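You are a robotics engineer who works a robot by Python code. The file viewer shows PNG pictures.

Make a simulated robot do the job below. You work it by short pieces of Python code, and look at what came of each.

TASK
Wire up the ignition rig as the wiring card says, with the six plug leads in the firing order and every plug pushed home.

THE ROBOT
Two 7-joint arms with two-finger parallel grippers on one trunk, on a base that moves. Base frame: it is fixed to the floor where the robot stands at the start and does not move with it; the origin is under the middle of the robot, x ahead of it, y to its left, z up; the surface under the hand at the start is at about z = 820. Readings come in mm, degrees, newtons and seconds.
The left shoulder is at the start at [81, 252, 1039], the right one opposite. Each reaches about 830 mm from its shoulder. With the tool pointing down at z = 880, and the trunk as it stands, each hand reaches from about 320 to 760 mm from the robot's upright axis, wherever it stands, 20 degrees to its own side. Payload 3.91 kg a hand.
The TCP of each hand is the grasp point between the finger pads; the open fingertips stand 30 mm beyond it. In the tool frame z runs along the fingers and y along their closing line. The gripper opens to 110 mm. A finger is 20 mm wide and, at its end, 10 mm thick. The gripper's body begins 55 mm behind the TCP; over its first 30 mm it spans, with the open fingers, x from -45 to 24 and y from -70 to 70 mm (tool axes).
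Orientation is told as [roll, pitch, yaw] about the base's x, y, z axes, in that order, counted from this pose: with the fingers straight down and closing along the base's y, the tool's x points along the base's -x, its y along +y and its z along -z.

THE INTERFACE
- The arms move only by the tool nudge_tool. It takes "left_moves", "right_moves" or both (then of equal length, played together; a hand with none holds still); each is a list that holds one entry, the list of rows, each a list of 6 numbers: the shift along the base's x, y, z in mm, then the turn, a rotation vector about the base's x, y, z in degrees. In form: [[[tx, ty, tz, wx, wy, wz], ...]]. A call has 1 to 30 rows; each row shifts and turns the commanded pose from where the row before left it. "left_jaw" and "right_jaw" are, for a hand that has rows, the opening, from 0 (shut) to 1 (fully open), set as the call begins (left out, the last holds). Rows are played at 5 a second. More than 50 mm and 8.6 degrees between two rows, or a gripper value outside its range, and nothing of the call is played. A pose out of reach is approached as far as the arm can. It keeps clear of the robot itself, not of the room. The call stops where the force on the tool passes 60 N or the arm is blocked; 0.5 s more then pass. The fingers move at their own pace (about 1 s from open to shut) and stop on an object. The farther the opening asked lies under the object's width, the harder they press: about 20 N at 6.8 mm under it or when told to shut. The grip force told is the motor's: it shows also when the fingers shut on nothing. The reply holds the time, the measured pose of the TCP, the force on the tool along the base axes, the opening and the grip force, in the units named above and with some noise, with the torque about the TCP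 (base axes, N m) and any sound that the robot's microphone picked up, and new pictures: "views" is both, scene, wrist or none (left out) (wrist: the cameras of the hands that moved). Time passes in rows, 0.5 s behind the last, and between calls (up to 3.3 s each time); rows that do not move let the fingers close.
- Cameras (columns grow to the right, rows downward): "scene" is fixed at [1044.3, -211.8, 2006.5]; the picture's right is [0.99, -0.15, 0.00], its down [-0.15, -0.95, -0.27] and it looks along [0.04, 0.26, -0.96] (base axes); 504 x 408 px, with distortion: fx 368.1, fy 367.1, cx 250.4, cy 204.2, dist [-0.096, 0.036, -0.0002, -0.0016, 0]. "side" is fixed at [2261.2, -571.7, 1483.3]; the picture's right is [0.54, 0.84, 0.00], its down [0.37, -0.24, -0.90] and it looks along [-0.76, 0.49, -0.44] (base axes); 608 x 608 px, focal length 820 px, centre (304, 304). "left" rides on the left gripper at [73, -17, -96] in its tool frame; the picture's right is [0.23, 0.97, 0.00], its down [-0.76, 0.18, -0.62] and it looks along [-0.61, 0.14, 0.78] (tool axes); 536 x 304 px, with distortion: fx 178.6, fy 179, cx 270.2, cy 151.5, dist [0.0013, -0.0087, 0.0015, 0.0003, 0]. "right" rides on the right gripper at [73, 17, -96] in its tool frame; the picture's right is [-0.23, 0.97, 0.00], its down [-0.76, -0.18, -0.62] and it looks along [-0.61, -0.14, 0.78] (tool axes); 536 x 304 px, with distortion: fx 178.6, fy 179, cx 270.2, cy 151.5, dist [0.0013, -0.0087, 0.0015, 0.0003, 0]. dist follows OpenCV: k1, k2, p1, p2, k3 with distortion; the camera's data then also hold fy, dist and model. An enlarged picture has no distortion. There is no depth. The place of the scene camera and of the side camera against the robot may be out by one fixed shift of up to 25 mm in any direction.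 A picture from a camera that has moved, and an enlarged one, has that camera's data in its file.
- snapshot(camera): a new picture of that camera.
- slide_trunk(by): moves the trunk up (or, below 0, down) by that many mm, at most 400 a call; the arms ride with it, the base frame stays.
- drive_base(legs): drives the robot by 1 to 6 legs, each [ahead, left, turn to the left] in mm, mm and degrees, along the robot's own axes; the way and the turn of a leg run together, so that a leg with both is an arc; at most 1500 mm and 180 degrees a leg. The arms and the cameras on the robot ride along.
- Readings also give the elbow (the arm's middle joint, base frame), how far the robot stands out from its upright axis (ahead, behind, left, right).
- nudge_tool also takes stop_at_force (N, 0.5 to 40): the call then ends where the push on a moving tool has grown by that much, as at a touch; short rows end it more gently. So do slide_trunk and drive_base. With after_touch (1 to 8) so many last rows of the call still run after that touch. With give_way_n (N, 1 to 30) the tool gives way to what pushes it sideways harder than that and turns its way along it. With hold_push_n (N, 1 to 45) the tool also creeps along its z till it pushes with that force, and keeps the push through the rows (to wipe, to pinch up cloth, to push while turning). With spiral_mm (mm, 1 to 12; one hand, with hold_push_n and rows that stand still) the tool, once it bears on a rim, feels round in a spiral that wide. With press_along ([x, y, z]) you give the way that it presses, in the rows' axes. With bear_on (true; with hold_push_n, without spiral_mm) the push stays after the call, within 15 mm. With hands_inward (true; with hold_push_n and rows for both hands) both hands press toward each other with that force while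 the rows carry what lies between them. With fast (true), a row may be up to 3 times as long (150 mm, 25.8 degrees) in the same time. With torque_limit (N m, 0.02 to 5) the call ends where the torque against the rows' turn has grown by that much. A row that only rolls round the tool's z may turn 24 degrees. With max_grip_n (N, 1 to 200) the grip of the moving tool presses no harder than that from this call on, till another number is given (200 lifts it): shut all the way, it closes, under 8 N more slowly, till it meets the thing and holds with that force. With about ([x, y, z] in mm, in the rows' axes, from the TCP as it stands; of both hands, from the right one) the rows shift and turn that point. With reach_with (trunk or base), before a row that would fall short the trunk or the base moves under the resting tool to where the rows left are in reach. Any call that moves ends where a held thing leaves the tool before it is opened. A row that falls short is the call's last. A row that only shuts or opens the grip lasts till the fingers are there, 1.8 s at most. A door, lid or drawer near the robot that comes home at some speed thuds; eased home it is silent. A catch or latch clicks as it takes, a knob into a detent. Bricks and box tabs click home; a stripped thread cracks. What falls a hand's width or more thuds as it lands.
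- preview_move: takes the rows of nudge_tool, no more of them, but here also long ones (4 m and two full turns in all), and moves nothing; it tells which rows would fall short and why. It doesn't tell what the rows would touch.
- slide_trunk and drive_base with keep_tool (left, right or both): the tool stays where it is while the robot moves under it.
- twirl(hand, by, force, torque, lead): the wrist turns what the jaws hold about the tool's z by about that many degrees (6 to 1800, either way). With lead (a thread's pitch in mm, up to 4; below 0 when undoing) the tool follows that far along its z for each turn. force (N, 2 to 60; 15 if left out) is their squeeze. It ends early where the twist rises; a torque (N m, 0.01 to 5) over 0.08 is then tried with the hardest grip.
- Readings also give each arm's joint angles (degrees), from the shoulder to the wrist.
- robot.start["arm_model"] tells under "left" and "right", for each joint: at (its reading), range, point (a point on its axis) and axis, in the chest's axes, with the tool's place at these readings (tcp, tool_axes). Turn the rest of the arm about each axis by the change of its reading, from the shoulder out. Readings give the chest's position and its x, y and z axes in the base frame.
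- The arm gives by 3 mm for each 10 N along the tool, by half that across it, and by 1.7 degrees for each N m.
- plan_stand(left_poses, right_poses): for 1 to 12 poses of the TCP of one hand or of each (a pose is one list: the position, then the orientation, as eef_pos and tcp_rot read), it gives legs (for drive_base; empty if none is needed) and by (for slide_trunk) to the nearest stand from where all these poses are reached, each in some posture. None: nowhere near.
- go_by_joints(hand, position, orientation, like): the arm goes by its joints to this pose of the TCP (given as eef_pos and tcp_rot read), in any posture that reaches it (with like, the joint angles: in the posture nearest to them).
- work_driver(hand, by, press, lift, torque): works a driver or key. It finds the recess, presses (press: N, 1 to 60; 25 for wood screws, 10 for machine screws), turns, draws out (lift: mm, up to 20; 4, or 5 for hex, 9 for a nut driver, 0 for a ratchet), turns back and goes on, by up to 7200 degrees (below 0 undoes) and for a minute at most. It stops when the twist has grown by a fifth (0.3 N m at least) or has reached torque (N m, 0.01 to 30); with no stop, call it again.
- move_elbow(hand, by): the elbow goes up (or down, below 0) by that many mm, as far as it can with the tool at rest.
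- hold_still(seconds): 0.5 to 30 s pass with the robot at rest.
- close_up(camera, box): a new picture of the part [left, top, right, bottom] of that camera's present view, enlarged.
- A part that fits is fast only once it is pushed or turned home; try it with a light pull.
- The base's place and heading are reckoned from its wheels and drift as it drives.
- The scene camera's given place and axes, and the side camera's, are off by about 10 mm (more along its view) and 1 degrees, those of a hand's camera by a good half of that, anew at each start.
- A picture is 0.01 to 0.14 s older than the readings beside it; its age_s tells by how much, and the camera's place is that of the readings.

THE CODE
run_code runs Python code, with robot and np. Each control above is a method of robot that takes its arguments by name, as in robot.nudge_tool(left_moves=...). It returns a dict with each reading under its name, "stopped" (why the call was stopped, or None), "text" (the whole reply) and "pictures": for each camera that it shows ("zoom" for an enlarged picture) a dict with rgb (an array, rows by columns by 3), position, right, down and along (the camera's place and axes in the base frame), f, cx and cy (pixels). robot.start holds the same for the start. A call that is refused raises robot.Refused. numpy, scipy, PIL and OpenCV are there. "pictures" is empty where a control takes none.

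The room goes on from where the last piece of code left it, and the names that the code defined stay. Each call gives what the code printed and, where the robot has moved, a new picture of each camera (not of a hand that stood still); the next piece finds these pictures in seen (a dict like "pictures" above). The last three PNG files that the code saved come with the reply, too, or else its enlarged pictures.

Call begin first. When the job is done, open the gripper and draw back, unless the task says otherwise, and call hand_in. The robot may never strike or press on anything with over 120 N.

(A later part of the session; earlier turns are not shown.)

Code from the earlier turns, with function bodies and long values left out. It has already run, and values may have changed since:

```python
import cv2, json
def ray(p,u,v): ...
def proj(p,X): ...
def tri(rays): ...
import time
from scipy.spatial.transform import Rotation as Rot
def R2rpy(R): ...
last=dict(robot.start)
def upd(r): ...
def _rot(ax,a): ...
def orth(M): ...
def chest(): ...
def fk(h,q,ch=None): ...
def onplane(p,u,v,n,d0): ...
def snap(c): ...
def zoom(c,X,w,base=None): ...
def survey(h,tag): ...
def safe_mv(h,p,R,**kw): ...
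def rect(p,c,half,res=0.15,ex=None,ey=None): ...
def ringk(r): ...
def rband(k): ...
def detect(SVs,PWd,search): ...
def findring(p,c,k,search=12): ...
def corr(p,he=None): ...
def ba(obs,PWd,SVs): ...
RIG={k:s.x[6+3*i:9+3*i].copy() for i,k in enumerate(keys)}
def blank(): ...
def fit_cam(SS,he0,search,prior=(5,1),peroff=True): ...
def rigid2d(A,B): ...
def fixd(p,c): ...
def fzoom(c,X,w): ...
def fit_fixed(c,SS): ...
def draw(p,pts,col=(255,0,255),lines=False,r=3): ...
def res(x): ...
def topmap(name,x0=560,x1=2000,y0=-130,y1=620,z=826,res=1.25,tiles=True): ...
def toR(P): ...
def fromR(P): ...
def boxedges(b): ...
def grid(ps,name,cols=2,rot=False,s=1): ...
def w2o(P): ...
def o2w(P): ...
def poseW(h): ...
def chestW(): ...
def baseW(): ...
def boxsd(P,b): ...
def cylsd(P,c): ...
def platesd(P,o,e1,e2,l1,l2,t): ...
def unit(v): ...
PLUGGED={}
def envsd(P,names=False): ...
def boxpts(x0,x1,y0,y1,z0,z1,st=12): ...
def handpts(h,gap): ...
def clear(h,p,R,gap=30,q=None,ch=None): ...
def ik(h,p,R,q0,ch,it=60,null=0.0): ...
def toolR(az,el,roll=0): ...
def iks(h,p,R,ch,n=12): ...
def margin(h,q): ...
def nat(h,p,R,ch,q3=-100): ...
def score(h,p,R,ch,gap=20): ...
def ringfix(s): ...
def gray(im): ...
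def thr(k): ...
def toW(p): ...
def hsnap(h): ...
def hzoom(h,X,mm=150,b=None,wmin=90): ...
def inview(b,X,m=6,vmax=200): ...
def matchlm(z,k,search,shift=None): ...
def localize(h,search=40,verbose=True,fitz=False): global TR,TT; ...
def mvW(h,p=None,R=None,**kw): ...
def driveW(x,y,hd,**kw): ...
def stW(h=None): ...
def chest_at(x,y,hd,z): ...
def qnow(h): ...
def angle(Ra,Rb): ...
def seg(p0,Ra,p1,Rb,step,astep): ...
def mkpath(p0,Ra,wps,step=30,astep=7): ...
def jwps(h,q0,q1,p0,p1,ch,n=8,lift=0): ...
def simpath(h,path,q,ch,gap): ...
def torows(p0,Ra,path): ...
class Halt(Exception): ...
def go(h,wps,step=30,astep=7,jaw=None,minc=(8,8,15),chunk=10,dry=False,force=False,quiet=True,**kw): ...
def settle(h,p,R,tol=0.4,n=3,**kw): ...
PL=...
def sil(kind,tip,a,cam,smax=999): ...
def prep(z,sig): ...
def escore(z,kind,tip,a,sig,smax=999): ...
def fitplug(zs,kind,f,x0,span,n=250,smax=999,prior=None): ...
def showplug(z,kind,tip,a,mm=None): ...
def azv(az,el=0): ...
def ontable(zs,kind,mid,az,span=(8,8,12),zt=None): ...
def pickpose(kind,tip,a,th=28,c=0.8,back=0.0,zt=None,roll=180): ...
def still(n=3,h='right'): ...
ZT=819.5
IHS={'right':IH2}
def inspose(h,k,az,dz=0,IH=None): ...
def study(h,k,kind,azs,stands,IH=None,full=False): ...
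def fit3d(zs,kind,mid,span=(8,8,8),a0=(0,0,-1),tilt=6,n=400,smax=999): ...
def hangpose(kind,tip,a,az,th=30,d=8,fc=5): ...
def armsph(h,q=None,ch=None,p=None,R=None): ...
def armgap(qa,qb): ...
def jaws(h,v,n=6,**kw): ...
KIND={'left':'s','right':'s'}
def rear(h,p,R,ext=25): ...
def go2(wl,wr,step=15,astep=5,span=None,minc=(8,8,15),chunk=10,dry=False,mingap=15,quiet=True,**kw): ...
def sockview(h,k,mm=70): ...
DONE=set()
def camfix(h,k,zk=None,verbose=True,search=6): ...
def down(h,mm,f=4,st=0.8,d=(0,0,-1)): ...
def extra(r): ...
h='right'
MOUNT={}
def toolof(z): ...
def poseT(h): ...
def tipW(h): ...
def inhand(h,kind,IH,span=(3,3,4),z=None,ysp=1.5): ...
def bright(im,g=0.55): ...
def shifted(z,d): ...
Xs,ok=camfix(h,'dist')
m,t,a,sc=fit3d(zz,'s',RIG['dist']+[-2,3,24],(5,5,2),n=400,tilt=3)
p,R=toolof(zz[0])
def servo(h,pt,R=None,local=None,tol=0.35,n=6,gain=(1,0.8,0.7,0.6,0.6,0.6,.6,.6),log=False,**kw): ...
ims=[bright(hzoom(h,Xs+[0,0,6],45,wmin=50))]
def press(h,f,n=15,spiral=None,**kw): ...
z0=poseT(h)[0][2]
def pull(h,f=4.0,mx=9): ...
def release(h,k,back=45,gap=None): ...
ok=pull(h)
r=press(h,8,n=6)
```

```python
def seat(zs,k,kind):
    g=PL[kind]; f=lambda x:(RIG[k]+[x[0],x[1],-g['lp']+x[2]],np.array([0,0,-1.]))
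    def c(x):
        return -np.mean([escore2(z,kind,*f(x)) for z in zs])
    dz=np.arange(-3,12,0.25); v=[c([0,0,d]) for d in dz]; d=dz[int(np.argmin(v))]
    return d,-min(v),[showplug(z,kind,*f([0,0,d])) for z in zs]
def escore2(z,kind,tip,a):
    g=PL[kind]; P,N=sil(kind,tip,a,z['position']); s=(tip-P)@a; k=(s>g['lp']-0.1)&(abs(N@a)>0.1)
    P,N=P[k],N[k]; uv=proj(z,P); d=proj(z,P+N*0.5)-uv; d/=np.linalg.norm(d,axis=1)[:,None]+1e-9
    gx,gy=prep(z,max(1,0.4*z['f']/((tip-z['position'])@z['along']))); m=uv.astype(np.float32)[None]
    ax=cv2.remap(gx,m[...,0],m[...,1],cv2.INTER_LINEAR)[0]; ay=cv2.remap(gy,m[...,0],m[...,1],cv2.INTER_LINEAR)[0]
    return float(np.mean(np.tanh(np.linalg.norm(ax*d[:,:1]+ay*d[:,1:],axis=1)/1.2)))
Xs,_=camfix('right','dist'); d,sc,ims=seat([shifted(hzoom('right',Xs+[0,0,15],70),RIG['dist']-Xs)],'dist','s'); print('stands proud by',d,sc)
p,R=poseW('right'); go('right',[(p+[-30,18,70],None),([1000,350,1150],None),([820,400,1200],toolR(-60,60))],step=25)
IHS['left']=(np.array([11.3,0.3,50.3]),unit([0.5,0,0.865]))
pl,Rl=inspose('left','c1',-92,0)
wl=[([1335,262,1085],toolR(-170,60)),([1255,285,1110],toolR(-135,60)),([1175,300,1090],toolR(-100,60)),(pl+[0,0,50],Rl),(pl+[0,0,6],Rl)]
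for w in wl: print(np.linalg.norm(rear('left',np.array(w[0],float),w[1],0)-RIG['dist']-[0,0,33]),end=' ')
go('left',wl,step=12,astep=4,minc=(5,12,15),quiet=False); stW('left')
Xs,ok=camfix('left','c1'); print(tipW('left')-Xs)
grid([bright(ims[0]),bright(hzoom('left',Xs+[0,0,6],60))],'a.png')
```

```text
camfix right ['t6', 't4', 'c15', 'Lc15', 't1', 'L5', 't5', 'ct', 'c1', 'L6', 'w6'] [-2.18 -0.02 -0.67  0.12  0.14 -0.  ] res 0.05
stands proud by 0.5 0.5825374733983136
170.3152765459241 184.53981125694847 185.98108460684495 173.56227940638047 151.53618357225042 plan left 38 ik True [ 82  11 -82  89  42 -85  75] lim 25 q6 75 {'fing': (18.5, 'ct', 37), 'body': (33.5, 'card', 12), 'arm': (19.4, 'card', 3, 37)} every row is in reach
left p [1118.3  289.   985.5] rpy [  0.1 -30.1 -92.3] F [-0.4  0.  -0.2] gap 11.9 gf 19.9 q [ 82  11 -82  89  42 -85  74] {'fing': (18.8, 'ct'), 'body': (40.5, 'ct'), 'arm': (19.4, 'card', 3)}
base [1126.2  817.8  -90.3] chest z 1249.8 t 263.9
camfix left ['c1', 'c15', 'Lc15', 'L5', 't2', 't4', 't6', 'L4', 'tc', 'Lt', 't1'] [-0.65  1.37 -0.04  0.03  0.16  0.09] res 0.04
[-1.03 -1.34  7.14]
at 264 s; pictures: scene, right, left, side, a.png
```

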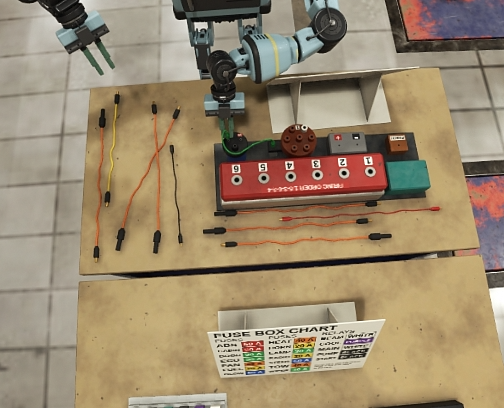

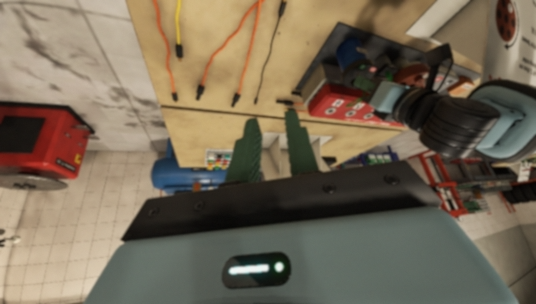

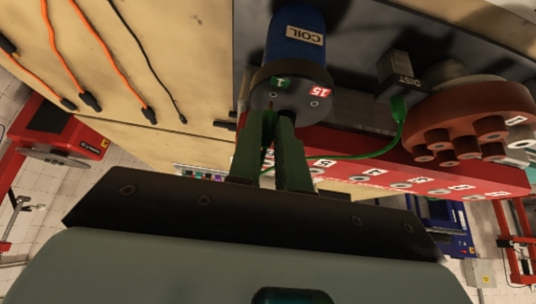

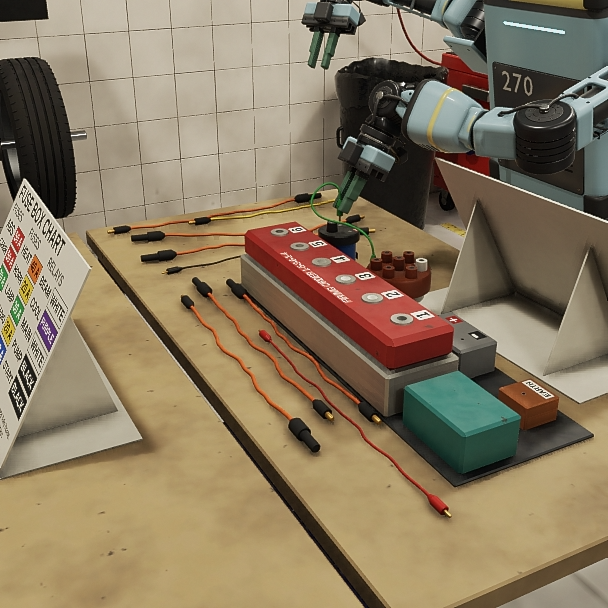

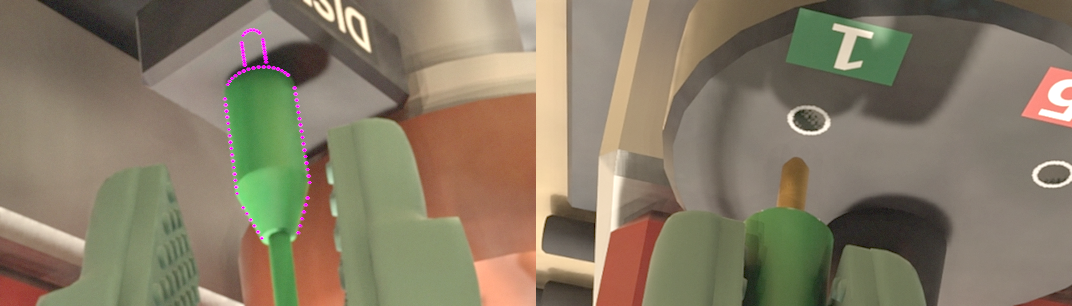

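```python
r=upd(robot.move_elbow(hand='left',by=70)); print(extra(r)); stW('left')
def insert(h,k,f=12,spiral=4,hover=3.0,refit=True):
    kind=KIND[h]; g=PL[kind]; ims=[]
    if refit:
        IHn,sc,im=inhand(h,kind,IHS[h]); d=IHn[0]-IHS[h][0]; print('in hand',IHn[0],IHn[1],'change',d,'sc %.2f'%sc); ims.append(bright(im))
        if np.linalg.norm(d)>4: grid(ims,'a.png'); raise Halt('plug moved in the hand')
        v=unit(IHS[h][0]-MOUNT[h][0]); IHS[h]=(IHS[h][0]+d-0.7*v*(d@v),IHS[h][1])
    Xs,ok=camfix(h,k)
    if not ok: print('target ring not seen')
    p,R=poseT(h); v=R@IHS[h][1]; Rb=Rot.from_rotvec(np.cross(v,[0,0,-1.])).as_matrix()@R
    e=servo(h,Xs+[0,0,hover],Rb,IHS[h][0],tol=0.8,n=3); print('aim err',e)
    ims.append(bright(hzoom(h,Xs+[0,0,6],60 if kind!='b' else 90,wmin=60)))
    r=press(h,f,n=15,spiral=spiral); t=tipW(h)-Xs; print(extra(r),r[h+'_force'],'tip',t)
    ims.append(bright(hzoom(h,Xs+[0,0,6],60 if kind!='b' else 90,wmin=60))); grid(ims,'a.png',cols=3,s=0.75)
    globals()['XS']=Xs
    return ('snap' in r['text'] or 'click' in r['text']),t
snapd,t=insert('left','c1'); stW('left')
```

```text
left p [1118.   288.8  985.2] rpy [  0.  -30.1 -92.3] F [ 0.3  0.4 -0.1] gap 11.9 gf 20.6 q [  97   11 -101   89   56  -73   85] {'fing': (18.5, 'ct'), 'body': (40.1, 'ct'), 'arm': (41.7, 'card', 3)}
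base [1126.3  817.8  -90.3] chest z 1249.5 t 265.1
in hand [11.64  0.57 50.86] [ 0.5  -0.    0.87] change [0.34 0.27 0.56] sc 0.60
camfix left ['c1', 'c15', 'Lc15', 'L5', 't2', 't4', 't6', 'L4', 'tc', 'Lt', 't1'] [-0.63  1.47 -0.16  0.04  0.15  0.08] res 0.04
aim err [-0.02 -0.85  0.23]
the left tool went since the first touch: [-0.4, 0.8, -6.3] | heard: snap | stopped in row 15 (left hand): it sank and bears again, or is held from two sides; the commanded pose is now the measured one [-0.2, 1.7, -1.0] tip [  0.06  -1.14 -11.29]
left p [1119.3  289.1  965.8] rpy [  0.5 -31.4 -92.2] F [-0.2  1.7 -1. ] gap 11.9 gf 20.1 q [  95   10 -102   89   52  -73   87] {'fing': (3.9, 'coil'), 'body': (21.9, 'coil'), 'arm': (28.5, 'card', 3)}
base [1126.2  817.8  -90.3] chest z 1249.4 t 271.0
at 271 s; pictures: scene, left, side, a.png
```

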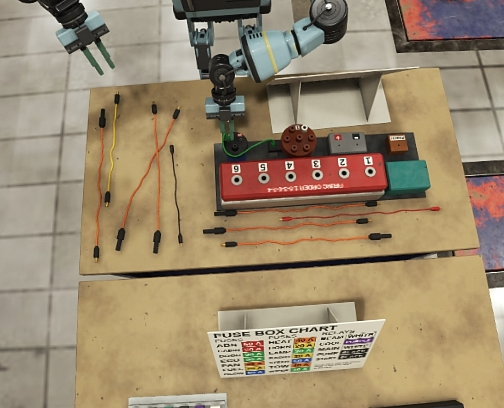

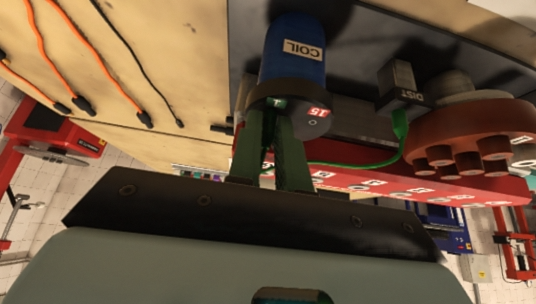

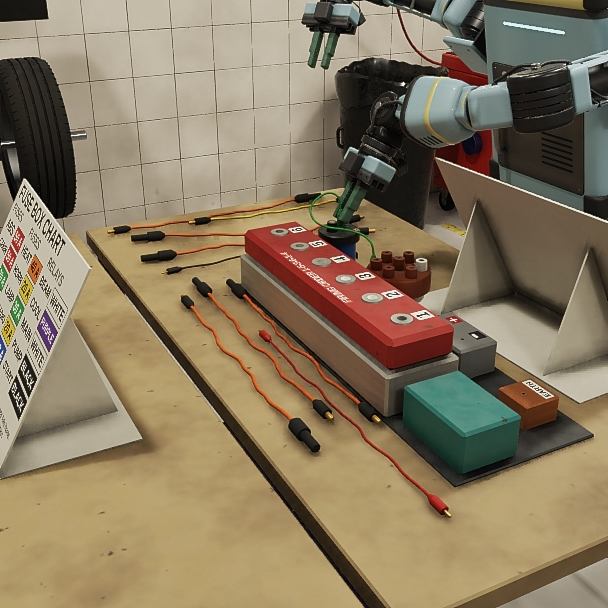

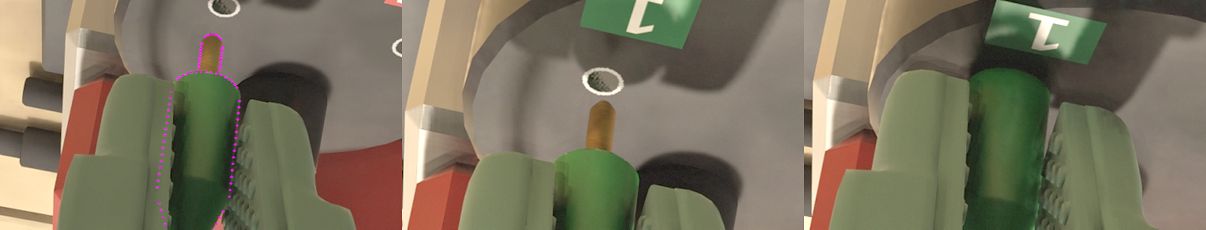

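```python
def finish(h,k,f=10,back=45,gap=None):
    z0=poseT(h)[0][2]
    if not pull(h,3.0): raise Halt('did not hold')
    r=press(h,f,n=8); print('pressed',extra(r),r[h+'_force'],'%.1f'%(poseT(h)[0][2]-z0))
    upd(robot.nudge_tool(**{h+'_moves':[[[0,0,1.2,0,0,0]]*2]}))
    release(h,k,back,gap)
    Xs,_=camfix(h,k,verbose=False); kind=KIND[h]
    d,sc,ims=seat([shifted(hzoom(h,Xs+[0,0,15],90),RIG[k]-Xs)],k,kind); print(k,'stands proud by',d,'sc %.2f'%sc)
    return bright(ims[0])
im=finish('left','c1')
p,R=poseW('left'); go('left',[(p+[0,35,70],None),([1130,380,1200],None),([1300,330,1270],toolR(-90,70))],step=25); stW()
grid([im,fzoom('scene',[1200,230,940],84),fzoom('side',[1200,250,970],150)['rgb'][100:508]],'a.png',cols=3,s=0.8)
```

```text
pull True [(-2.0, 0.0), (-2.9, -0.8), (-5.4, 0.6)]
pressed  [1.4, 3.0, 10.6] -1.4
c1 stands proud by 0.25 sc 0.70
left p [1300.9  332.6 1269.9] rpy [ -0.2 -20.1 -90.2] F [ 0.2 -0.6  0.1] gap 21.9 gf 0.0 q [ 119   37  -78  100   90 -101   63] {'fing': (155.2, 'card'), 'body': (172.3, 'card'), 'arm': (234.4, 'card', 7)}
right p [ 820.   399.4 1198.9] rpy [  0.2 -30.  -60.4] F [ 0.   0.5 -0.2] gap 21.8 gf 0.1 q [ 140   74 -111  123   98  -70   20] {'fing': (348.4, 'table'), 'body': (366.4, 'table'), 'arm': (430.0, 'table', 10)}
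base [1126.2  817.8  -90.3] chest z 1247.9 t 283.9
at 284 s; pictures: scene, left, side, a.png
```

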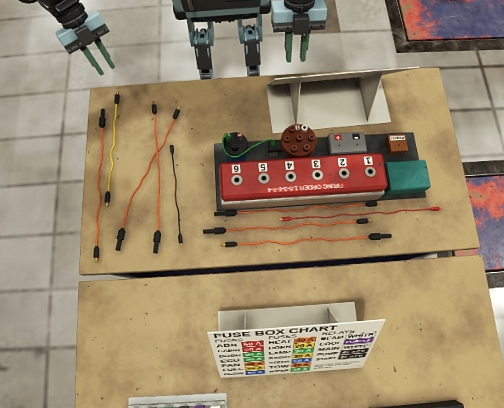

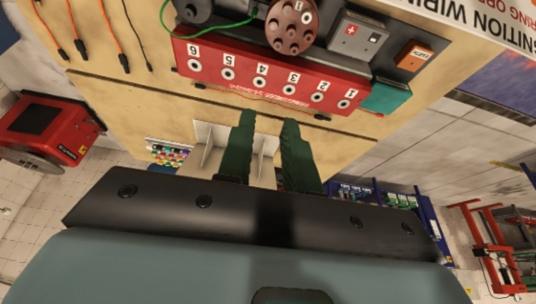

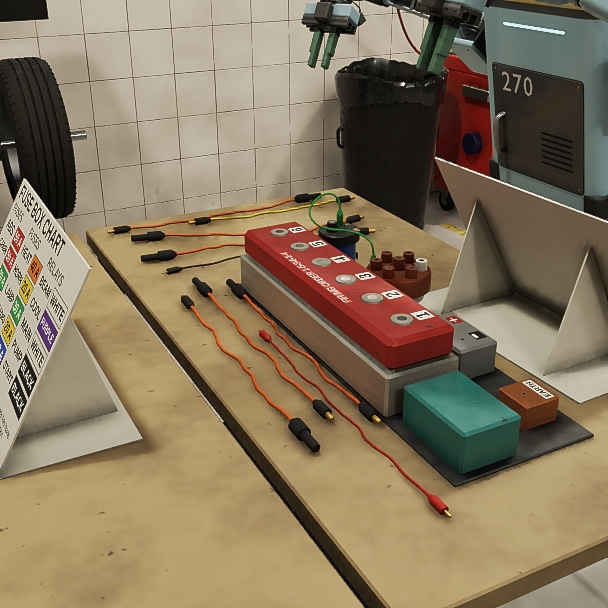

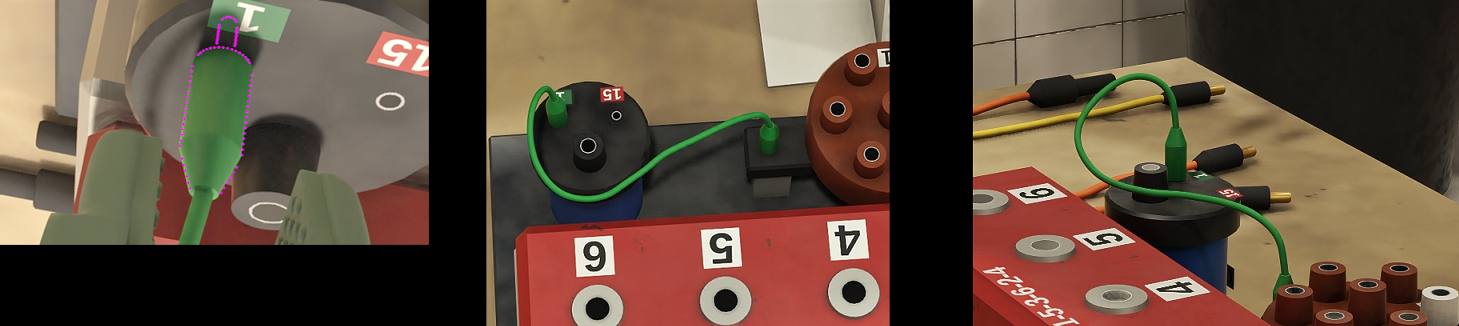

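```python
IHN={k:hangpose(k,np.zeros(3),np.array([0,0,-1.]),0,th,d,fc)[2] for k,th,d,fc in (('s',30,8,5),('h',30,8.5,6),('b',31,9,6))}
print(IHN)
def nat(h,p,R,ch,q3=-112):
    out=[]
    for q5,q6,q7 in ((90,-70,60),(90,-70,-60),(0,-60,-90),(90,-70,150)):
        q,ok=ik(h,p,R,[112,25,q3,65,q5,q6,q7],ch,it=30)
        if ok and all(abs(q-o)[4:].max()>30 for o in out): out.append(q)
    return out
S_=lambda xs,y=790,hd=-90,z=1250:[(x,y,hd,z) for x in xs]
t=time.time()
study('right','sm','s',[-20,0,20],S_([1400,1500,1600]),IHN['s'])
study('left','sm','s',[-160,-180,-200],S_([1300,1400,1500,1600]),IHN['s'])
study('left','earth','s',[-140,-160,-180],S_([1400,1500,1600]),IHN['s'])
study('left','sp','s',[-160,-180,-200],S_([1200,1300,1400]),IHN['s'])
study('right','c15','s',[-100,-80,-60,-40],S_([1200,1300,1400]),IHN['s'])
study('right','ct','h',[-90,-40,0,30],S_([1100,1200,1300]),IHN['h'])
study('left','tc','h',[-150,-180,-210],S_([1100,1200,1300]),IHN['h'])
print(time.time()-t)
```

```text
{'s': (array([10.58,  0.  , 49.64]), array([0.5 , 0.  , 0.87])), 'h': (array([13.11,  0.  , 53.03]), array([0.5 , 0.  , 0.87])), 'b': (array([24.65,  0.  , 70.2 ]), array([0.52, 0.  , 0.86]))}
right sm (1400, 790, -90, 1250) -20:-19/f5supp/b18cap 0:-16/f5supp/b3t5 20:-99/f5supp/b5red
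right sm (1500, 790, -90, 1250) -20:5 0:-9 20:-6
right sm (1600, 790, -90, 1250) -20:-15 0:-10 20:-4
left sm (1300, 790, -90, 1250) -160:-20/f5supp/b23supp -180:-13/f5supp/b11red -200:-4/f5supp/b5red
left sm (1400, 790, -90, 1250) -160:-13 -180:-5 -200:1
left sm (1500, 790, -90, 1250) -160:-7 -180:6 -200:10
left sm (1600, 790, -90, 1250) -160:-4 -180:10 -200:7
left earth (1400, 790, -90, 1250) -140:46/f4eart/b22eart -160:61/f4eart/b22eart -180:67/f4eart/b22eart
left earth (1500, 790, -90, 1250) -140:46 -160:81 -180:88
left earth (1600, 790, -90, 1250) -140:46 -160:83 -180:90
left sp (1200, 790, -90, 1250) -160:-23/f5supp/b23supp -180:-16/f5supp/b9red -200:-6/f5supp/b5red
left sp (1300, 790, -90, 1250) -160:-17 -180:-11 -200:-4
left sp (1400, 790, -90, 1250) -160:-12 -180:-6 -200:-1
right c15 (1200, 790, -90, 1250) -100:50/f5coil/b9Pc1 -80:68/f5coil/b7Pc1 -60:74/f3ct/b2Pc1 -40:82/f4Pc1/b1Pc1
right c15 (1300, 790, -90, 1250) -100:50 -80:63 -60:74 -40:84
right c15 (1400, 790, -90, 1250) -100:50 -80:60 -60:89 -40:84
right ct (1100, 790, -90, 1250) -90:60/f8ct/b10Pc1 -40:92/f8ct/b11Pc1 0:89/f2Pc1/b10Pc1 30:33/f5Pc1/b16Pc1
right ct (1200, 790, -90, 1250) -90:68 -40:88 0:105 30:61
right ct (1300, 790, -90, 1250) -90:64 -40:93 0:105 30:68
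left tc (1100, 790, -90, 1250) -150:27/f7tc/b14card -180:30/f7tc/b28tc -210:38/f7tc/b28tc
left tc (1200, 790, -90, 1250) -150:28 -180:32 -210:40
left tc (1300, 790, -90, 1250) -150:30 -180:34 -210:41
2.9568352699279785
at 284 s; pictures: none, as the robot has not moved
```

```python
Q3=[-138]
def swivel(h,q,p,R,ch,q3):
    q=q.copy()
    for i in range(25):
        if abs(q[2]-q3)<1.5: break
        pp,RR_,pts,axs=fk(h,q,ch); J=np.vstack([np.cross(axs,pp-pts).T,200*axs.T]); n=np.linalg.svd(J)[2][-1]
        if abs(n[2])<0.05: break
        q2=q+n*np.clip((q3-q[2])/n[2],-12,12); q2,ok=ik(h,p,R,q2,ch,it=8)
        if not ok or margin(h,q2)<min(8,margin(h,q)): break
        q=q2
    return q
_nat=nat
def nat(h,p,R,ch,q3=None): return [swivel(h,q,p,R,ch,Q3[0] if q3 is None else q3) for q in _nat(h,p,R,ch)]
def score(h,p,R,ch,gap=20):
    best=(-99,None,None)
    for q in nat(h,p,R,ch):
        if q[5]>-12: continue
        c=clear(h,p,R,gap,q,ch); s=min(c['arm'][0],margin(h,q)*8,(q[3]-18)*3)
        if s>best[0]: best=(round(s),np.round(q),c['arm'])
    return best
study('right','sm','s',[-30,-15,0,15],S_([1400,1500,1600],770),IHN['s'])
study('left','sm','s',[-165,-180,-195],S_([1300,1400,1500,1600],770),IHN['s'])
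study('left','sp','s',[-165,-180,-195],S_([1200,1300,1400],770),IHN['s'])
study('right','earth','s',[-180,-140,-100,0,30],S_([1650,1800,1950],770),IHN['s'])
study('right','sm','s',[-15],S_([1500],770),IHN['s'],True)
study('left','sp','s',[-185],S_([1300],770),IHN['s'],True)
```

```text
right sm (1400, 770, -90, 1250) -30:2/f5supp/b23supp -15:11/f5supp/b10t5 0:18/f5supp/b3t5 15:16/f5supp/b3t5
right sm (1500, 770, -90, 1250) -30:8 -15:17 0:29 15:33
right sm (1600, 770, -90, 1250) -30:6 -15:15 0:28 15:36
left sm (1300, 770, -90, 1250) -165:6/f5supp/b23supp -180:22/f5supp/b11red -195:31/f5supp/b5red
left sm (1400, 770, -90, 1250) -165:15 -180:30 -195:39
left sm (1500, 770, -90, 1250) -165:21 -180:35 -195:42
left sm (1600, 770, -90, 1250) -165:21 -180:34 -195:38
left sp (1200, 770, -90, 1250) -165:2/f5supp/b23supp -180:17/f5supp/b9red -195:26/f5supp/b5red
left sp (1300, 770, -90, 1250) -165:11 -180:25 -195:35
left sp (1400, 770, -90, 1250) -165:18 -180:32 -195:40
right earth (1650, 770, -90, 1250) -180:-99/f4eart/b22eart -140:-27/f4eart/b22eart -100:-19/f4eart/b22eart 0:22/f4eart/b17red 30:19/f4eart/b-17red
right earth (1800, 770, -90, 1250) -180:21 -140:-4 -100:-16 0:19 30:28
right earth (1950, 770, -90, 1250) -180:30 -140:-8 -100:-20 0:7 30:20
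right sm (1500, 770, -90, 1250) -15:17/f5supp/b10t5(array([ 110.,    5., -138.,   78.,  139.,  -21.,  -37.]), (16.6, 'card', 2))
left sp (1300, 770, -90, 1250) -185:29/f5supp/b6red(array([ 109.,   30., -138.,   75.,  152.,  -43.,  -89.]), (29.2, 'card', 3))
at 284 s; pictures: none, as the robot has not moved
```

```python
def walk(x,y,hd=-90,h='left',**kw):
    t0=last['clock']; driveW(x,y,hd,**kw); print('walk %.1fs'%(last['clock']-t0),end=' ')
    ok=localize(h,verbose=False); print('located' if ok else 'NOT LOCATED',np.round(baseW(),1)); return ok
def elbow(h,q3=-135):
    p,R=poseW(h); ch=chestW(); q=qnow(h); q2=swivel(h,q,p,R,ch,q3); dz=fk(h,q2,ch)[2][3][2]-fk(h,q,ch)[2][3][2]
    if abs(dz)>8:
        r=upd(robot.move_elbow(hand=h,by=float(dz)))
        if r['stopped']: print('elbow',r['stopped'])
def toppick(h,kind,mid,azp,toolaz=None,gap=None,el=90,along=0,zt=None,view=70):
    """take a lying plug from above; the camera stands on the side opposite to toolaz"""
    g=PL[kind]; gap=gap or 2*g['rb']+18; zt=ZT if zt is None else zt
    def tp(x):
        az=x[2] if abs((x[2]-toolaz+180)%360-180)<90 else x[2]+180; R=toolR(az,el)
        c=np.array([x[0],x[1],zt+1.2])+azv(x[2])*along
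        low=max([(-(R@np.array([s,0,30]))[2],s) for s in(-10,10)])[0]
        p=c-R@np.array([0,0,30.]); p[2]=zt+1.2+low; return p,R
    x=np.array([mid[0],mid[1],azp]); p,R=tp(x)
    p0,Ra=poseW(h)
    go(h,[([p[0],p[1],max(p[2]+160,min(p0[2],p[2]+260))],R),(p+[0,0,view],R)],jaw=gap/110)
    ims=[]
    z=hzoom(h,[x[0],x[1],zt+g['rb']],130); x,sc,tip,a=ontable([z],kind,x[:2],x[2],span=(9,9,10),zt=zt); print('plug',x,'sc %.2f'%sc); ims.append(showplug(z,kind,tip,a))
    if sc<0.45: grid(ims,'a.png'); raise Halt('plug not found')
    p,R=tp(x); go(h,[(p+[0,0,2*g['rb']+4],R)],step=15,minc=(3,5,15)); servo(h,p+[0,0,2*g['rb']+4],R,tol=1,n=2)
    r=down(h,2*g['rb']+4+poseW(h)[0][2]-(p[2]+2*g['rb']+4),4,st=1.5)
    if r['stopped']:
        print('touched at',poseW(h)[0][2]-p[2]); upd(robot.nudge_tool(**{h+'_moves':[[[0,0,1.5,0,0,0]]]}))
        if poseW(h)[0][2]-p[2]>5: grid(ims+[hzoom(h,tip,130)],'a.png'); raise Halt('touched early')
    jaws(h,0); print('gap',last[h+'_finger_gap']); KIND[h]=kind
    p,R=poseT(h); IHS[h]=(R.T@(tip-p),R.T@a); ims.append(hzoom(h,tip-a*20,110)); grid(ims,'a.png')
    if abs(last[h+'_finger_gap']-(2*g['rb']-1))>3: raise Halt('bad grip')
walk(1010,800)
upd(robot.slide_trunk(by=-50))
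zs=fzoom('scene',[919,306,826],84); x,sc,tip,a=ontable([zs],'s',[919,306],92); print(x,sc)
toppick('right','s',x[:2],x[2],toolaz=-90); stW()
```

```text
walk 1.8s located [1012.2  801.8  -90.3]
[919.67 308.2   93.83] 0.8350685441558333
plug [921.42 305.54  94.33] sc 0.80
gap 11.7
left p [1184.2  311.6 1219.8] rpy [ -0.2 -20.1 -90.1] F [ 0.6  0.5 -0.2] gap 21.9 gf 0.1 q [ 116   35  -58  106   84 -115   67] {'fing': (132.9, 'card'), 'body': (142.5, 'card'), 'arm': (108.3, 'card', 7)}
right p [919.  303.7 852.4] rpy [  0.    0.  -85.8] F [-0.4  0.6  0. ] gap 11.7 gf 19.9 q [ 96  24 -95  90  76 -80  64] {'fing': (2.9, 'table'), 'body': (24.9, 'table'), 'arm': (119.9, 'table', 0)}
base [1011.8  801.8  -90.3] chest z 1194.6 t 297.1
at 297 s; pictures: scene, right, left, side, a.png
```

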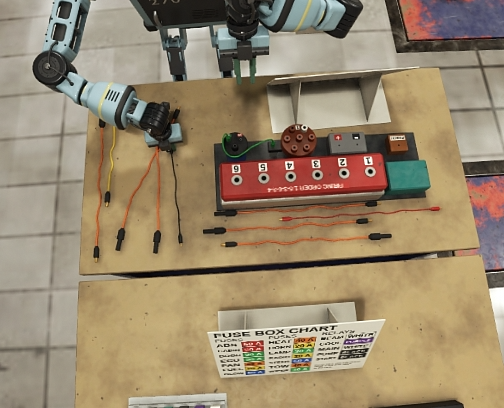

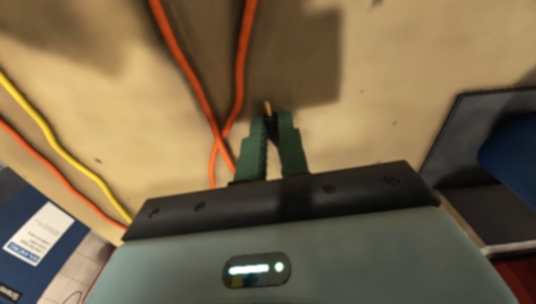

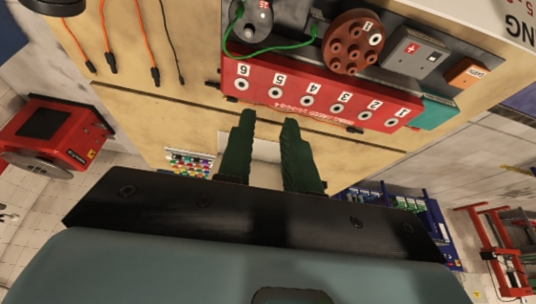

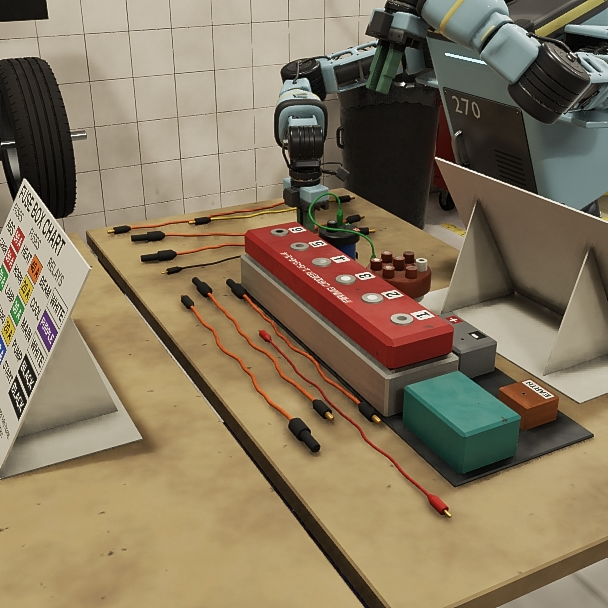

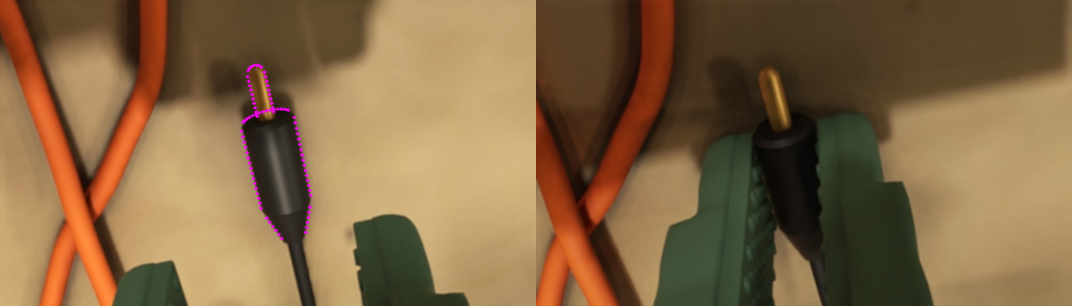

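```python
def findhang(kind,guess,extra_z=(),span=(30,30,20),tilt=5,n=2500,cams=('side','scene')):
    zs=[fzoom(c,guess,130 if c=='side' else 84) for c in cams]+list(extra_z)
    m,t,a,sc=fit3d(zs,kind,np.array(guess,float),span,n=n,tilt=tilt); print('hang',np.round(m,1),np.round(a,2),'sc %.2f'%sc)
    return m,t,a,sc,[showplug(z,kind,t,a) for z in zs]
go('left',[([1230,320,1260],None)])
go('right',[([922,290,930],None),([935,240,1060],toolR(-70,80)),([930,270,1180],toolR(-45,65))],step=18,minc=(0,5,15))
upd(robot.slide_trunk(by=55))
go('right',[([930,280,1280],toolR(-30,55))],step=18); upd(robot.hold_still(seconds=3)); stW()
p,R=poseW('right'); g0=rear('right',p,R,15); g0[2]-=275; print(g0)
z1=fzoom('side',g0+[0,0,130],300); z2=fzoom('scene',g0,100); draw(z1,[g0]); draw(z2,[g0]); grid([z1['ov'],z2['ov']],'a.png')
```

```text
left p [1229.8  320.4 1314.8] rpy [ -0.2 -20.1 -90.2] F [ 0.   0.5 -0.3] gap 21.9 gf 0.0 q [ 110   38  -60   98   85 -115   57] {'fing': (202.2, 'card'), 'body': (218.9, 'card'), 'arm': (205.5, 'card', 7)}
right p [ 929.4  283.8 1283.3] rpy [  0.1 -35.  -30. ] F [ 0.1 -0.6 -0.8] gap 11.7 gf 20.4 q [ 96  25 -49  91  84 -94   2] {'fing': (335.2, 'Pc1'), 'body': (355.5, 'Pc1'), 'arm': (371.2, 'table', 8)}
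base [1011.8  801.8  -90.3] chest z 1252.6 t 310.0
[ 969.84  262.62 1006.11]
at 310 s; pictures: scene, right, left, side, a.png
```

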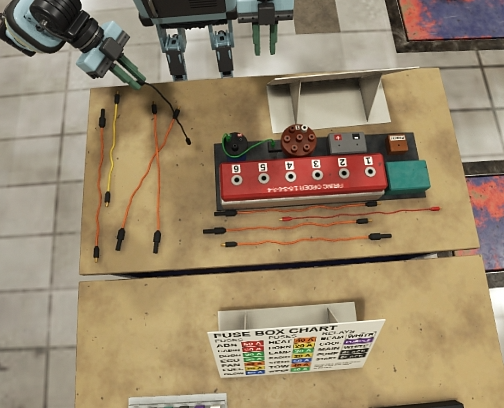

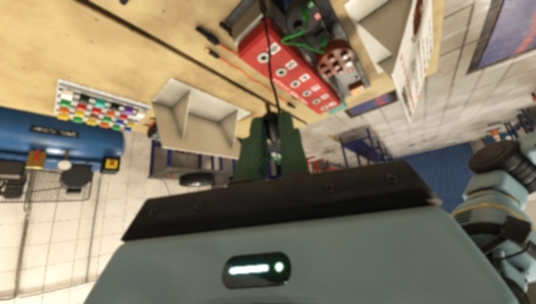

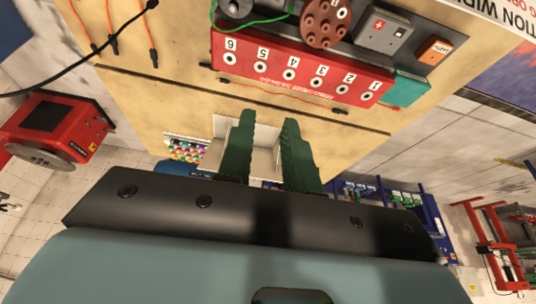

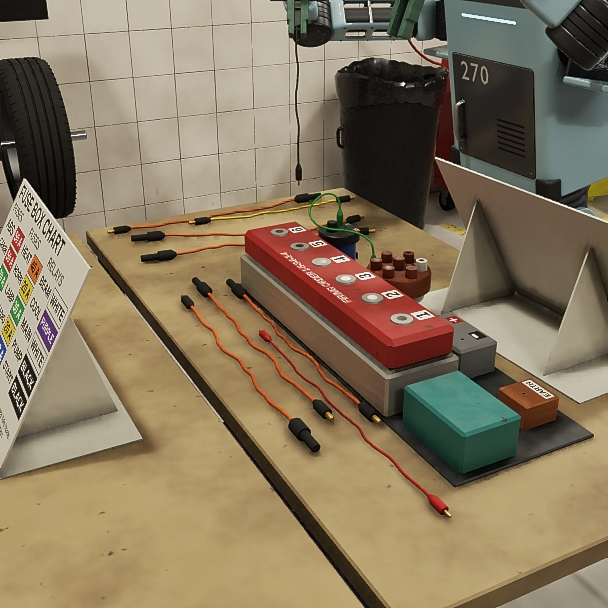

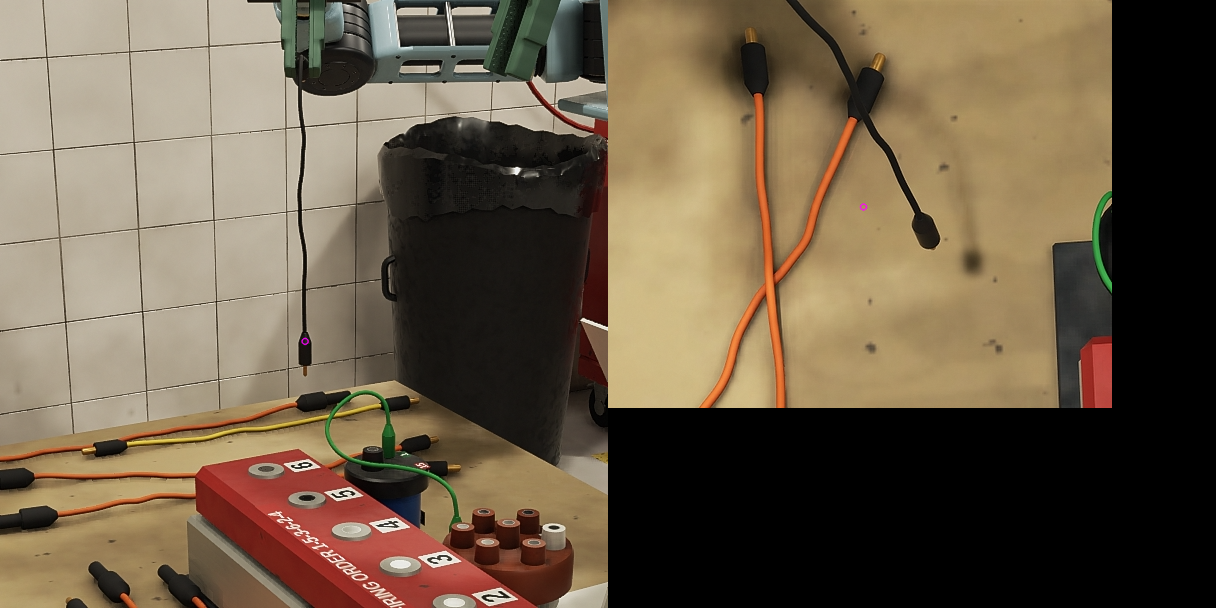

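```python
OTH={'left':'right','right':'left'}
def simpath(h,path,q,ch,gap):
    worst={}; okall=True; mq=999; m6=999; B,rb=armsph(OTH[h])
    for i,(p,R) in enumerate(path):
        q,ok=ik(h,p,R,q,ch,it=25); okall&=ok; mq=min(mq,margin(h,q)); m6=min(m6,abs(q[5]))
        c=clear(h,p,R,gap,q,ch); A,ra=armsph(h,q,ch); d=float((np.linalg.norm(A[:,None]-B[None],axis=2)-ra[:,None]-rb[None]).min())
        if d+5<c['arm'][0]: c['arm']=(round(d+5,1),'other arm',0)
        for k,v in c.items():
            if k not in worst or v[0]<worst[k][0]: worst[k]=v+(i,)
    return okall,q,worst,round(mq),round(m6)
HG=dict(s=(30,8,5),h=(30,8.5,6),b=(31,9,6))
def takehang(h,kind,m,az,via=(),par=None,cams=('side','scene'),a=None,back=60,minc=(8,8,15)):
    g=PL[kind]; par=par or HG[kind]; a=np.array([0,0,-1.]) if a is None else a; tip=m+a*(g['lp']+g['lb']/2)
    pg,Rg,IH=hangpose(kind,tip,a,az,*par); pre=pg-azv(az)*back
    go(h,list(via)+[(pre-azv(az)*30+[0,0,40],Rg),(pre,Rg)],jaw=(2*g['rb']+36)/110,minc=minc)
    upd(robot.hold_still(seconds=1))
    zs=[hzoom(h,m,110 if kind!='b' else 150)]+[fzoom(c,m,102 if c=='side' else 84) for c in cams]
    m,tip,a,sc=fit3d(zs,kind,m,(5,5,4),a0=a,tilt=3); print('hang',m,a,'sc %.2f'%sc); ims=[showplug(zs[0],kind,tip,a)]
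    if sc<0.4: grid([showplug(z,kind,tip,a) for z in zs],'a.png'); raise Halt('not found')
    if a[2]<-0.997: a=np.array([0,0,-1.]); tip=m+a*(g['lp']+g['lb']/2)
    pg,Rg,IH=hangpose(kind,tip,a,az,*par)
    go(h,[(pg,Rg)],step=12,jaw=(2*g['rb']+22)/110,minc=minc); servo(h,pg,Rg,tol=1.0,n=2)
    for it in range(2):
        z=hzoom(h,m,90 if kind!='b' else 130); p,R=toolof(z); t0=R.T@(tip-p)
        (t,aa),sc,im=inhand(h,kind,(t0,R.T@a),z=z,ysp=4,span=(3,3,2)); e=t-IH[0]; print('  offset in fingers',e,'sc %.2f'%sc)
        if np.linalg.norm(e)>9: grid(ims+[im],'a.png'); raise Halt('plug not where expected')
        if abs(e[1])<2 and abs(e@IH[1])<1.3 and np.linalg.norm(e)<2.8: break
        tip=p+R@t; servo(h,p+R@e,None,tol=1.0,n=2)
    jaws(h,0); KIND[h]=kind
    IHS[h],sc,im=inhand(h,kind,(np.array([t[0],0,t[2]]) if it==0 else IH[0],IH[1])); print('gap',last[h+'_finger_gap'],'in hand',IHS[h],'sc %.2f'%sc)
    ims+=[im,fzoom('side',m+[0,0,20],102)['rgb'][150:456,36:572]]; grid([bright(i) for i in ims],'a.png',cols=3,s=0.75)
    if abs(last[h+'_finger_gap']-(2*g['rb']-1))>3: raise Halt('bad grip')
X,e=tri([ray(z1,305,350),ray(z2,926-608,231)]); m,t,a,sc,ims=findhang('s',X,span=(4,4,4),n=300)
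takehang('left','s',m,-150,via=[([1180,310,1200],toolR(-130,60))]); stW()
```

```text
hang [1005.9  243.8 1006.1] [ 0.02 -0.02 -1.  ] sc 0.94
hang [1003.63  242.03 1006.07] [-0.   -0.01 -1.  ] sc 0.86
  offset in fingers [ 0.49 -0.86 -0.42] sc 0.97
gap 12.1 in hand (array([11.1 ,  0.41, 49.35]), array([0.5 , 0.  , 0.87])) sc 0.84
left p [1018.   246.4 1029.6] rpy [   0.   -29.9 -149.8] F [-0.8  0.5  0. ] gap 12.1 gf 20.2 q [ 83  21 -74  84  73 -68   1] {'fing': (94.2, 'red'), 'body': (96.8, 'Pc1'), 'arm': (36.3, 'card', 4)}
right p [ 929.7  284.  1283.4] rpy [  0.1 -35.  -30. ] F [ 0.7 -0.3 -0.7] gap 11.7 gf 19.8 q [ 96  25 -49  91  84 -94   2] {'fing': (335.2, 'Pc1'), 'body': (355.5, 'Pc1'), 'arm': (370.7, 'table', 8)}
base [1011.8  801.8  -90.3] chest z 1251.9 t 319.2
at 319 s; pictures: scene, left, side, a.png
```

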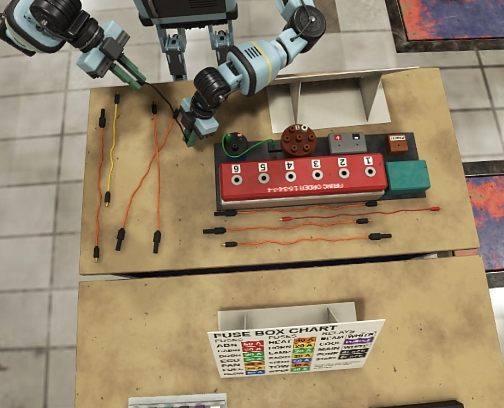

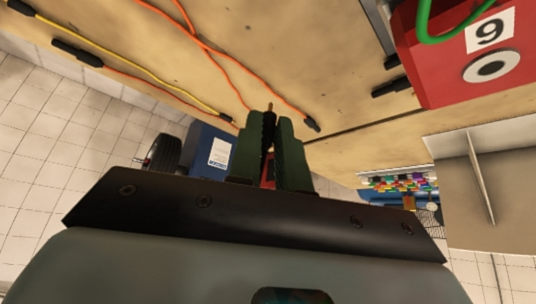

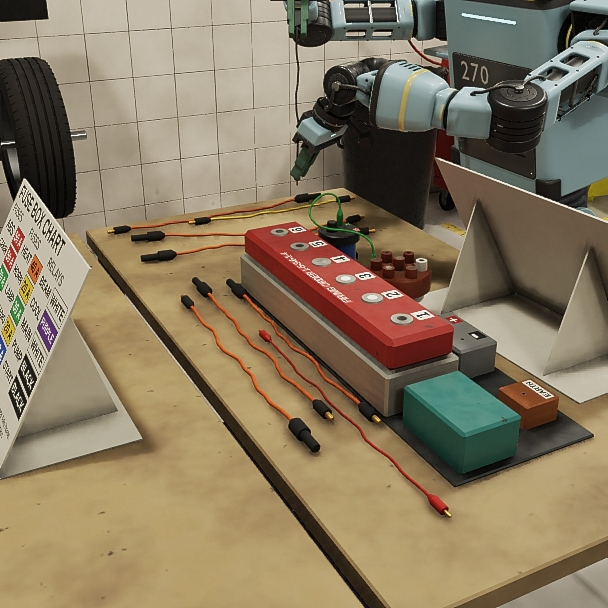

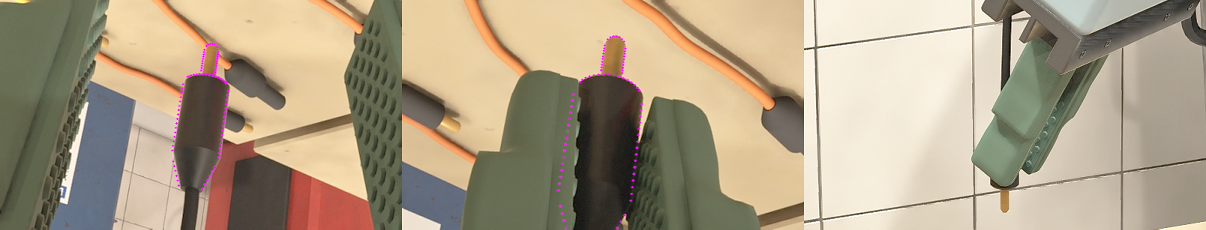

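```python
Rl=toolR(-170,72); Rr=toolR(-20,55)
go2([([1060,250,1120],toolR(-165,65)),([1075,250,1235],Rl),None],[([890,280,1200],Rr),([900,275,1110],Rr),([960,262,1075],Rr)],span=245,quiet=False)
jaws('right',0.45,n=4)
p,R=poseW('right'); go('right',[(p+[-90,30,20],None)],step=20); upd(robot.hold_still(seconds=4))
p,R=poseW('left'); g0=rear('left',p,R,0)+azv(-170)*50+[0,0,-215]
z1=fzoom('side',g0+[0,0,100],300); z2=fzoom('scene',g0,100); draw(z1,[g0]); draw(z2,[g0]); grid([z1['ov'],z2['ov']],'a.png'); print(g0)
```

```text
plan2 20 ik True {'left': [106, 18, -68, 69, 95, -98, -26], 'right': [75, 25, -55, 90, 75, -78, -16]} lim 17 {'fing': (98.6, 'red', 'left', 0), 'body': (105.6, 'red', 'left', 0), 'arm': (45.3, 'card', 4, 'left', 0)} gap (102, 0, 4, 19) span 215 every row is in reach
[1012.63  240.12 1011.8 ]
at 332 s; pictures: scene, right, left, side, a.png
```

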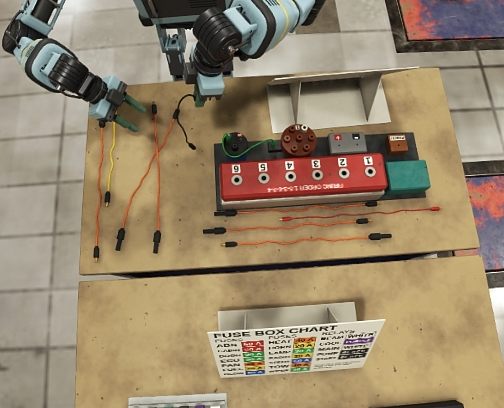

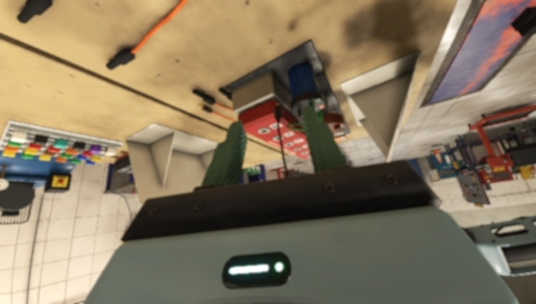

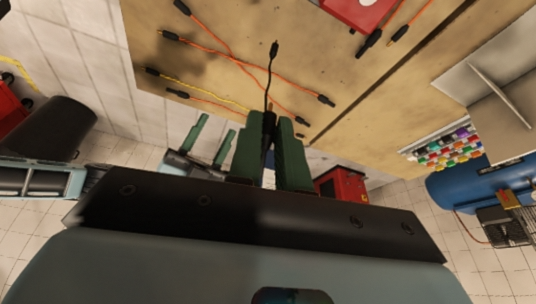

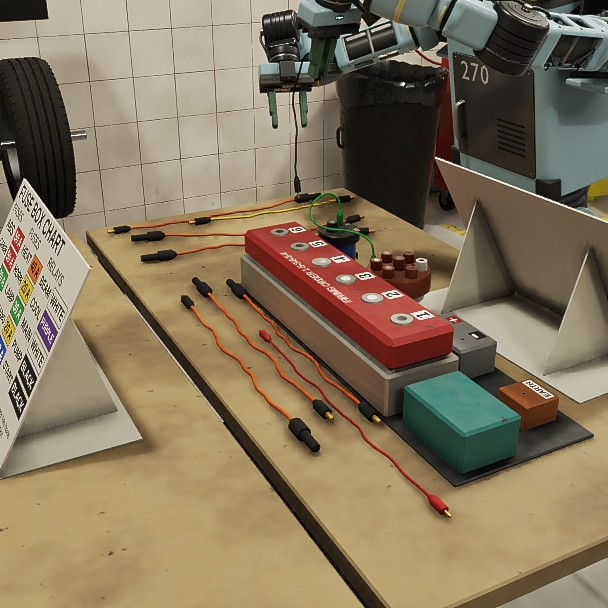

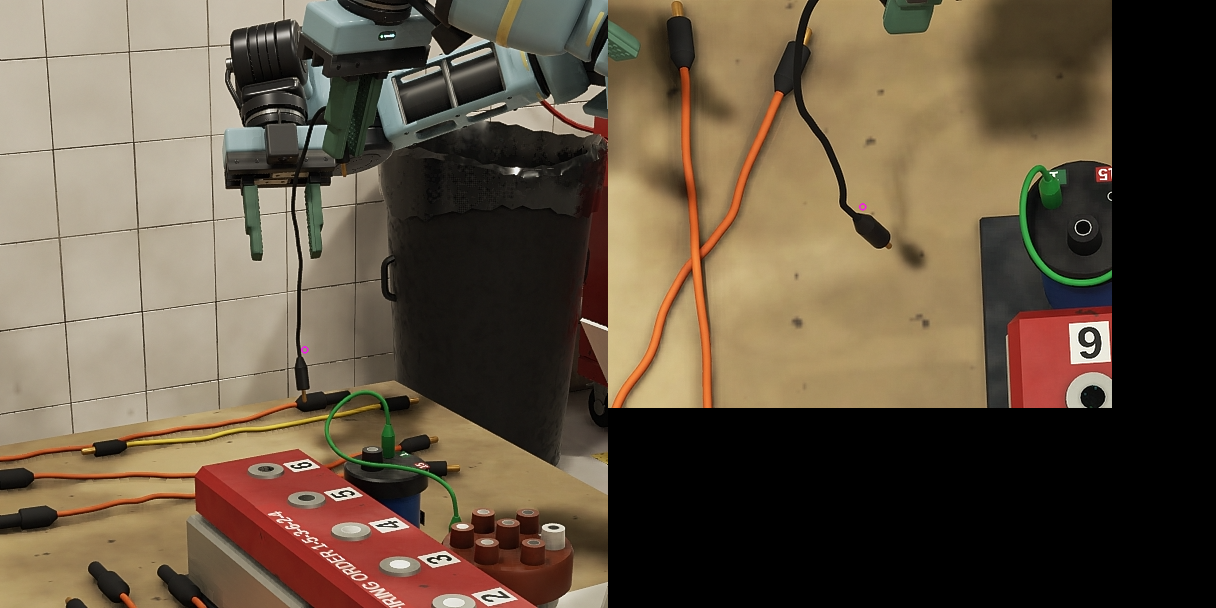

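```python
def hangpose(kind,tip,a,az,th=30,d=8,fc=5):
    g=PL[kind]; s,c=np.sin(np.radians(th)),np.cos(np.radians(th)); at=np.array([s,0,c]); u=np.array([c,0,-s])
    t=u*(np.array([-10,0,30])@u+d)+at*(np.array([10,0,30])@at+fc+g['lp'])
    R=toolR(az,90-th,0); v=R@at; ax=np.cross(v,a); n=np.linalg.norm(ax)
    if n>1e-9: R=Rot.from_rotvec(ax/n*np.arctan2(n,v@a)).as_matrix()@R
    return tip-R@t,R,(t,at)
def clickhang(kind,z1,z2,tip1,rear1,tip2,rear2):
    T,e=tri([ray(z1,*tip1),ray(z2,*tip2)]); B,e2=tri([ray(z1,*rear1),ray(z2,*rear2)]); a=unit(T-B); g=PL[kind]
    m=B+a*(g['lc']+g['lb']/2); zs=[fzoom('side',m,102),fzoom('scene',m,84)]
    m,t,a,sc=fit3d(zs,kind,m,(3,3,3),a0=a,tilt=6,n=400); print('hang',m,a,'sc %.2f'%sc,'len %.1f'%np.linalg.norm(T-B)); return m,t,a,[showplug(z,kind,t,a) for z in zs]
m,t,a,ims=clickhang('s',z1,z2,(305,402),(300,357),(891-608,247),(855-608,215))
pg,Rg,IH=hangpose('s',t,a,-15,27,7.3,5); print(pg,R2rpy(Rg)); ch=chestW(); print([(np.round(q),armgap(qnow('left'),q),clear('right',pg,Rg,40,q,ch)) for q in nat('right',pg,Rg,ch,-80)])
grid([ims[0][150:458],ims[1][50:358]],'a.png')
```

```text
hang [1013.77  236.7   983.71] [ 0.28 -0.03 -0.96] sc 0.95 len 43.9
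[ 992.62  241.38 1003.36] [  3.32 -43.3  -16.93]
[(array([ 82.,  25., -80.,  77.,  97., -51., -32.]), (130, (np.int64(0), np.int64(4))), {'fing': (86.0, 'red'), 'body': (106.4, 'red'), 'arm': (203.7, 'red', 0)}), (array([ 82.,  25., -80.,  77.,  97., -51., -32.]), (130, (np.int64(0), np.int64(4))), {'fing': (86.0, 'red'), 'body': (106.4, 'red'), 'arm': (203.7, 'red', 0)}), (array([ 82.,  25., -80.,  77., -83.,  51., 148.]), (130, (np.int64(0), np.int64(4))), {'fing': (86.0, 'red'), 'body': (106.4, 'red'), 'arm': (203.7, 'red', 0)})]
at 332 s; pictures: a.png
```

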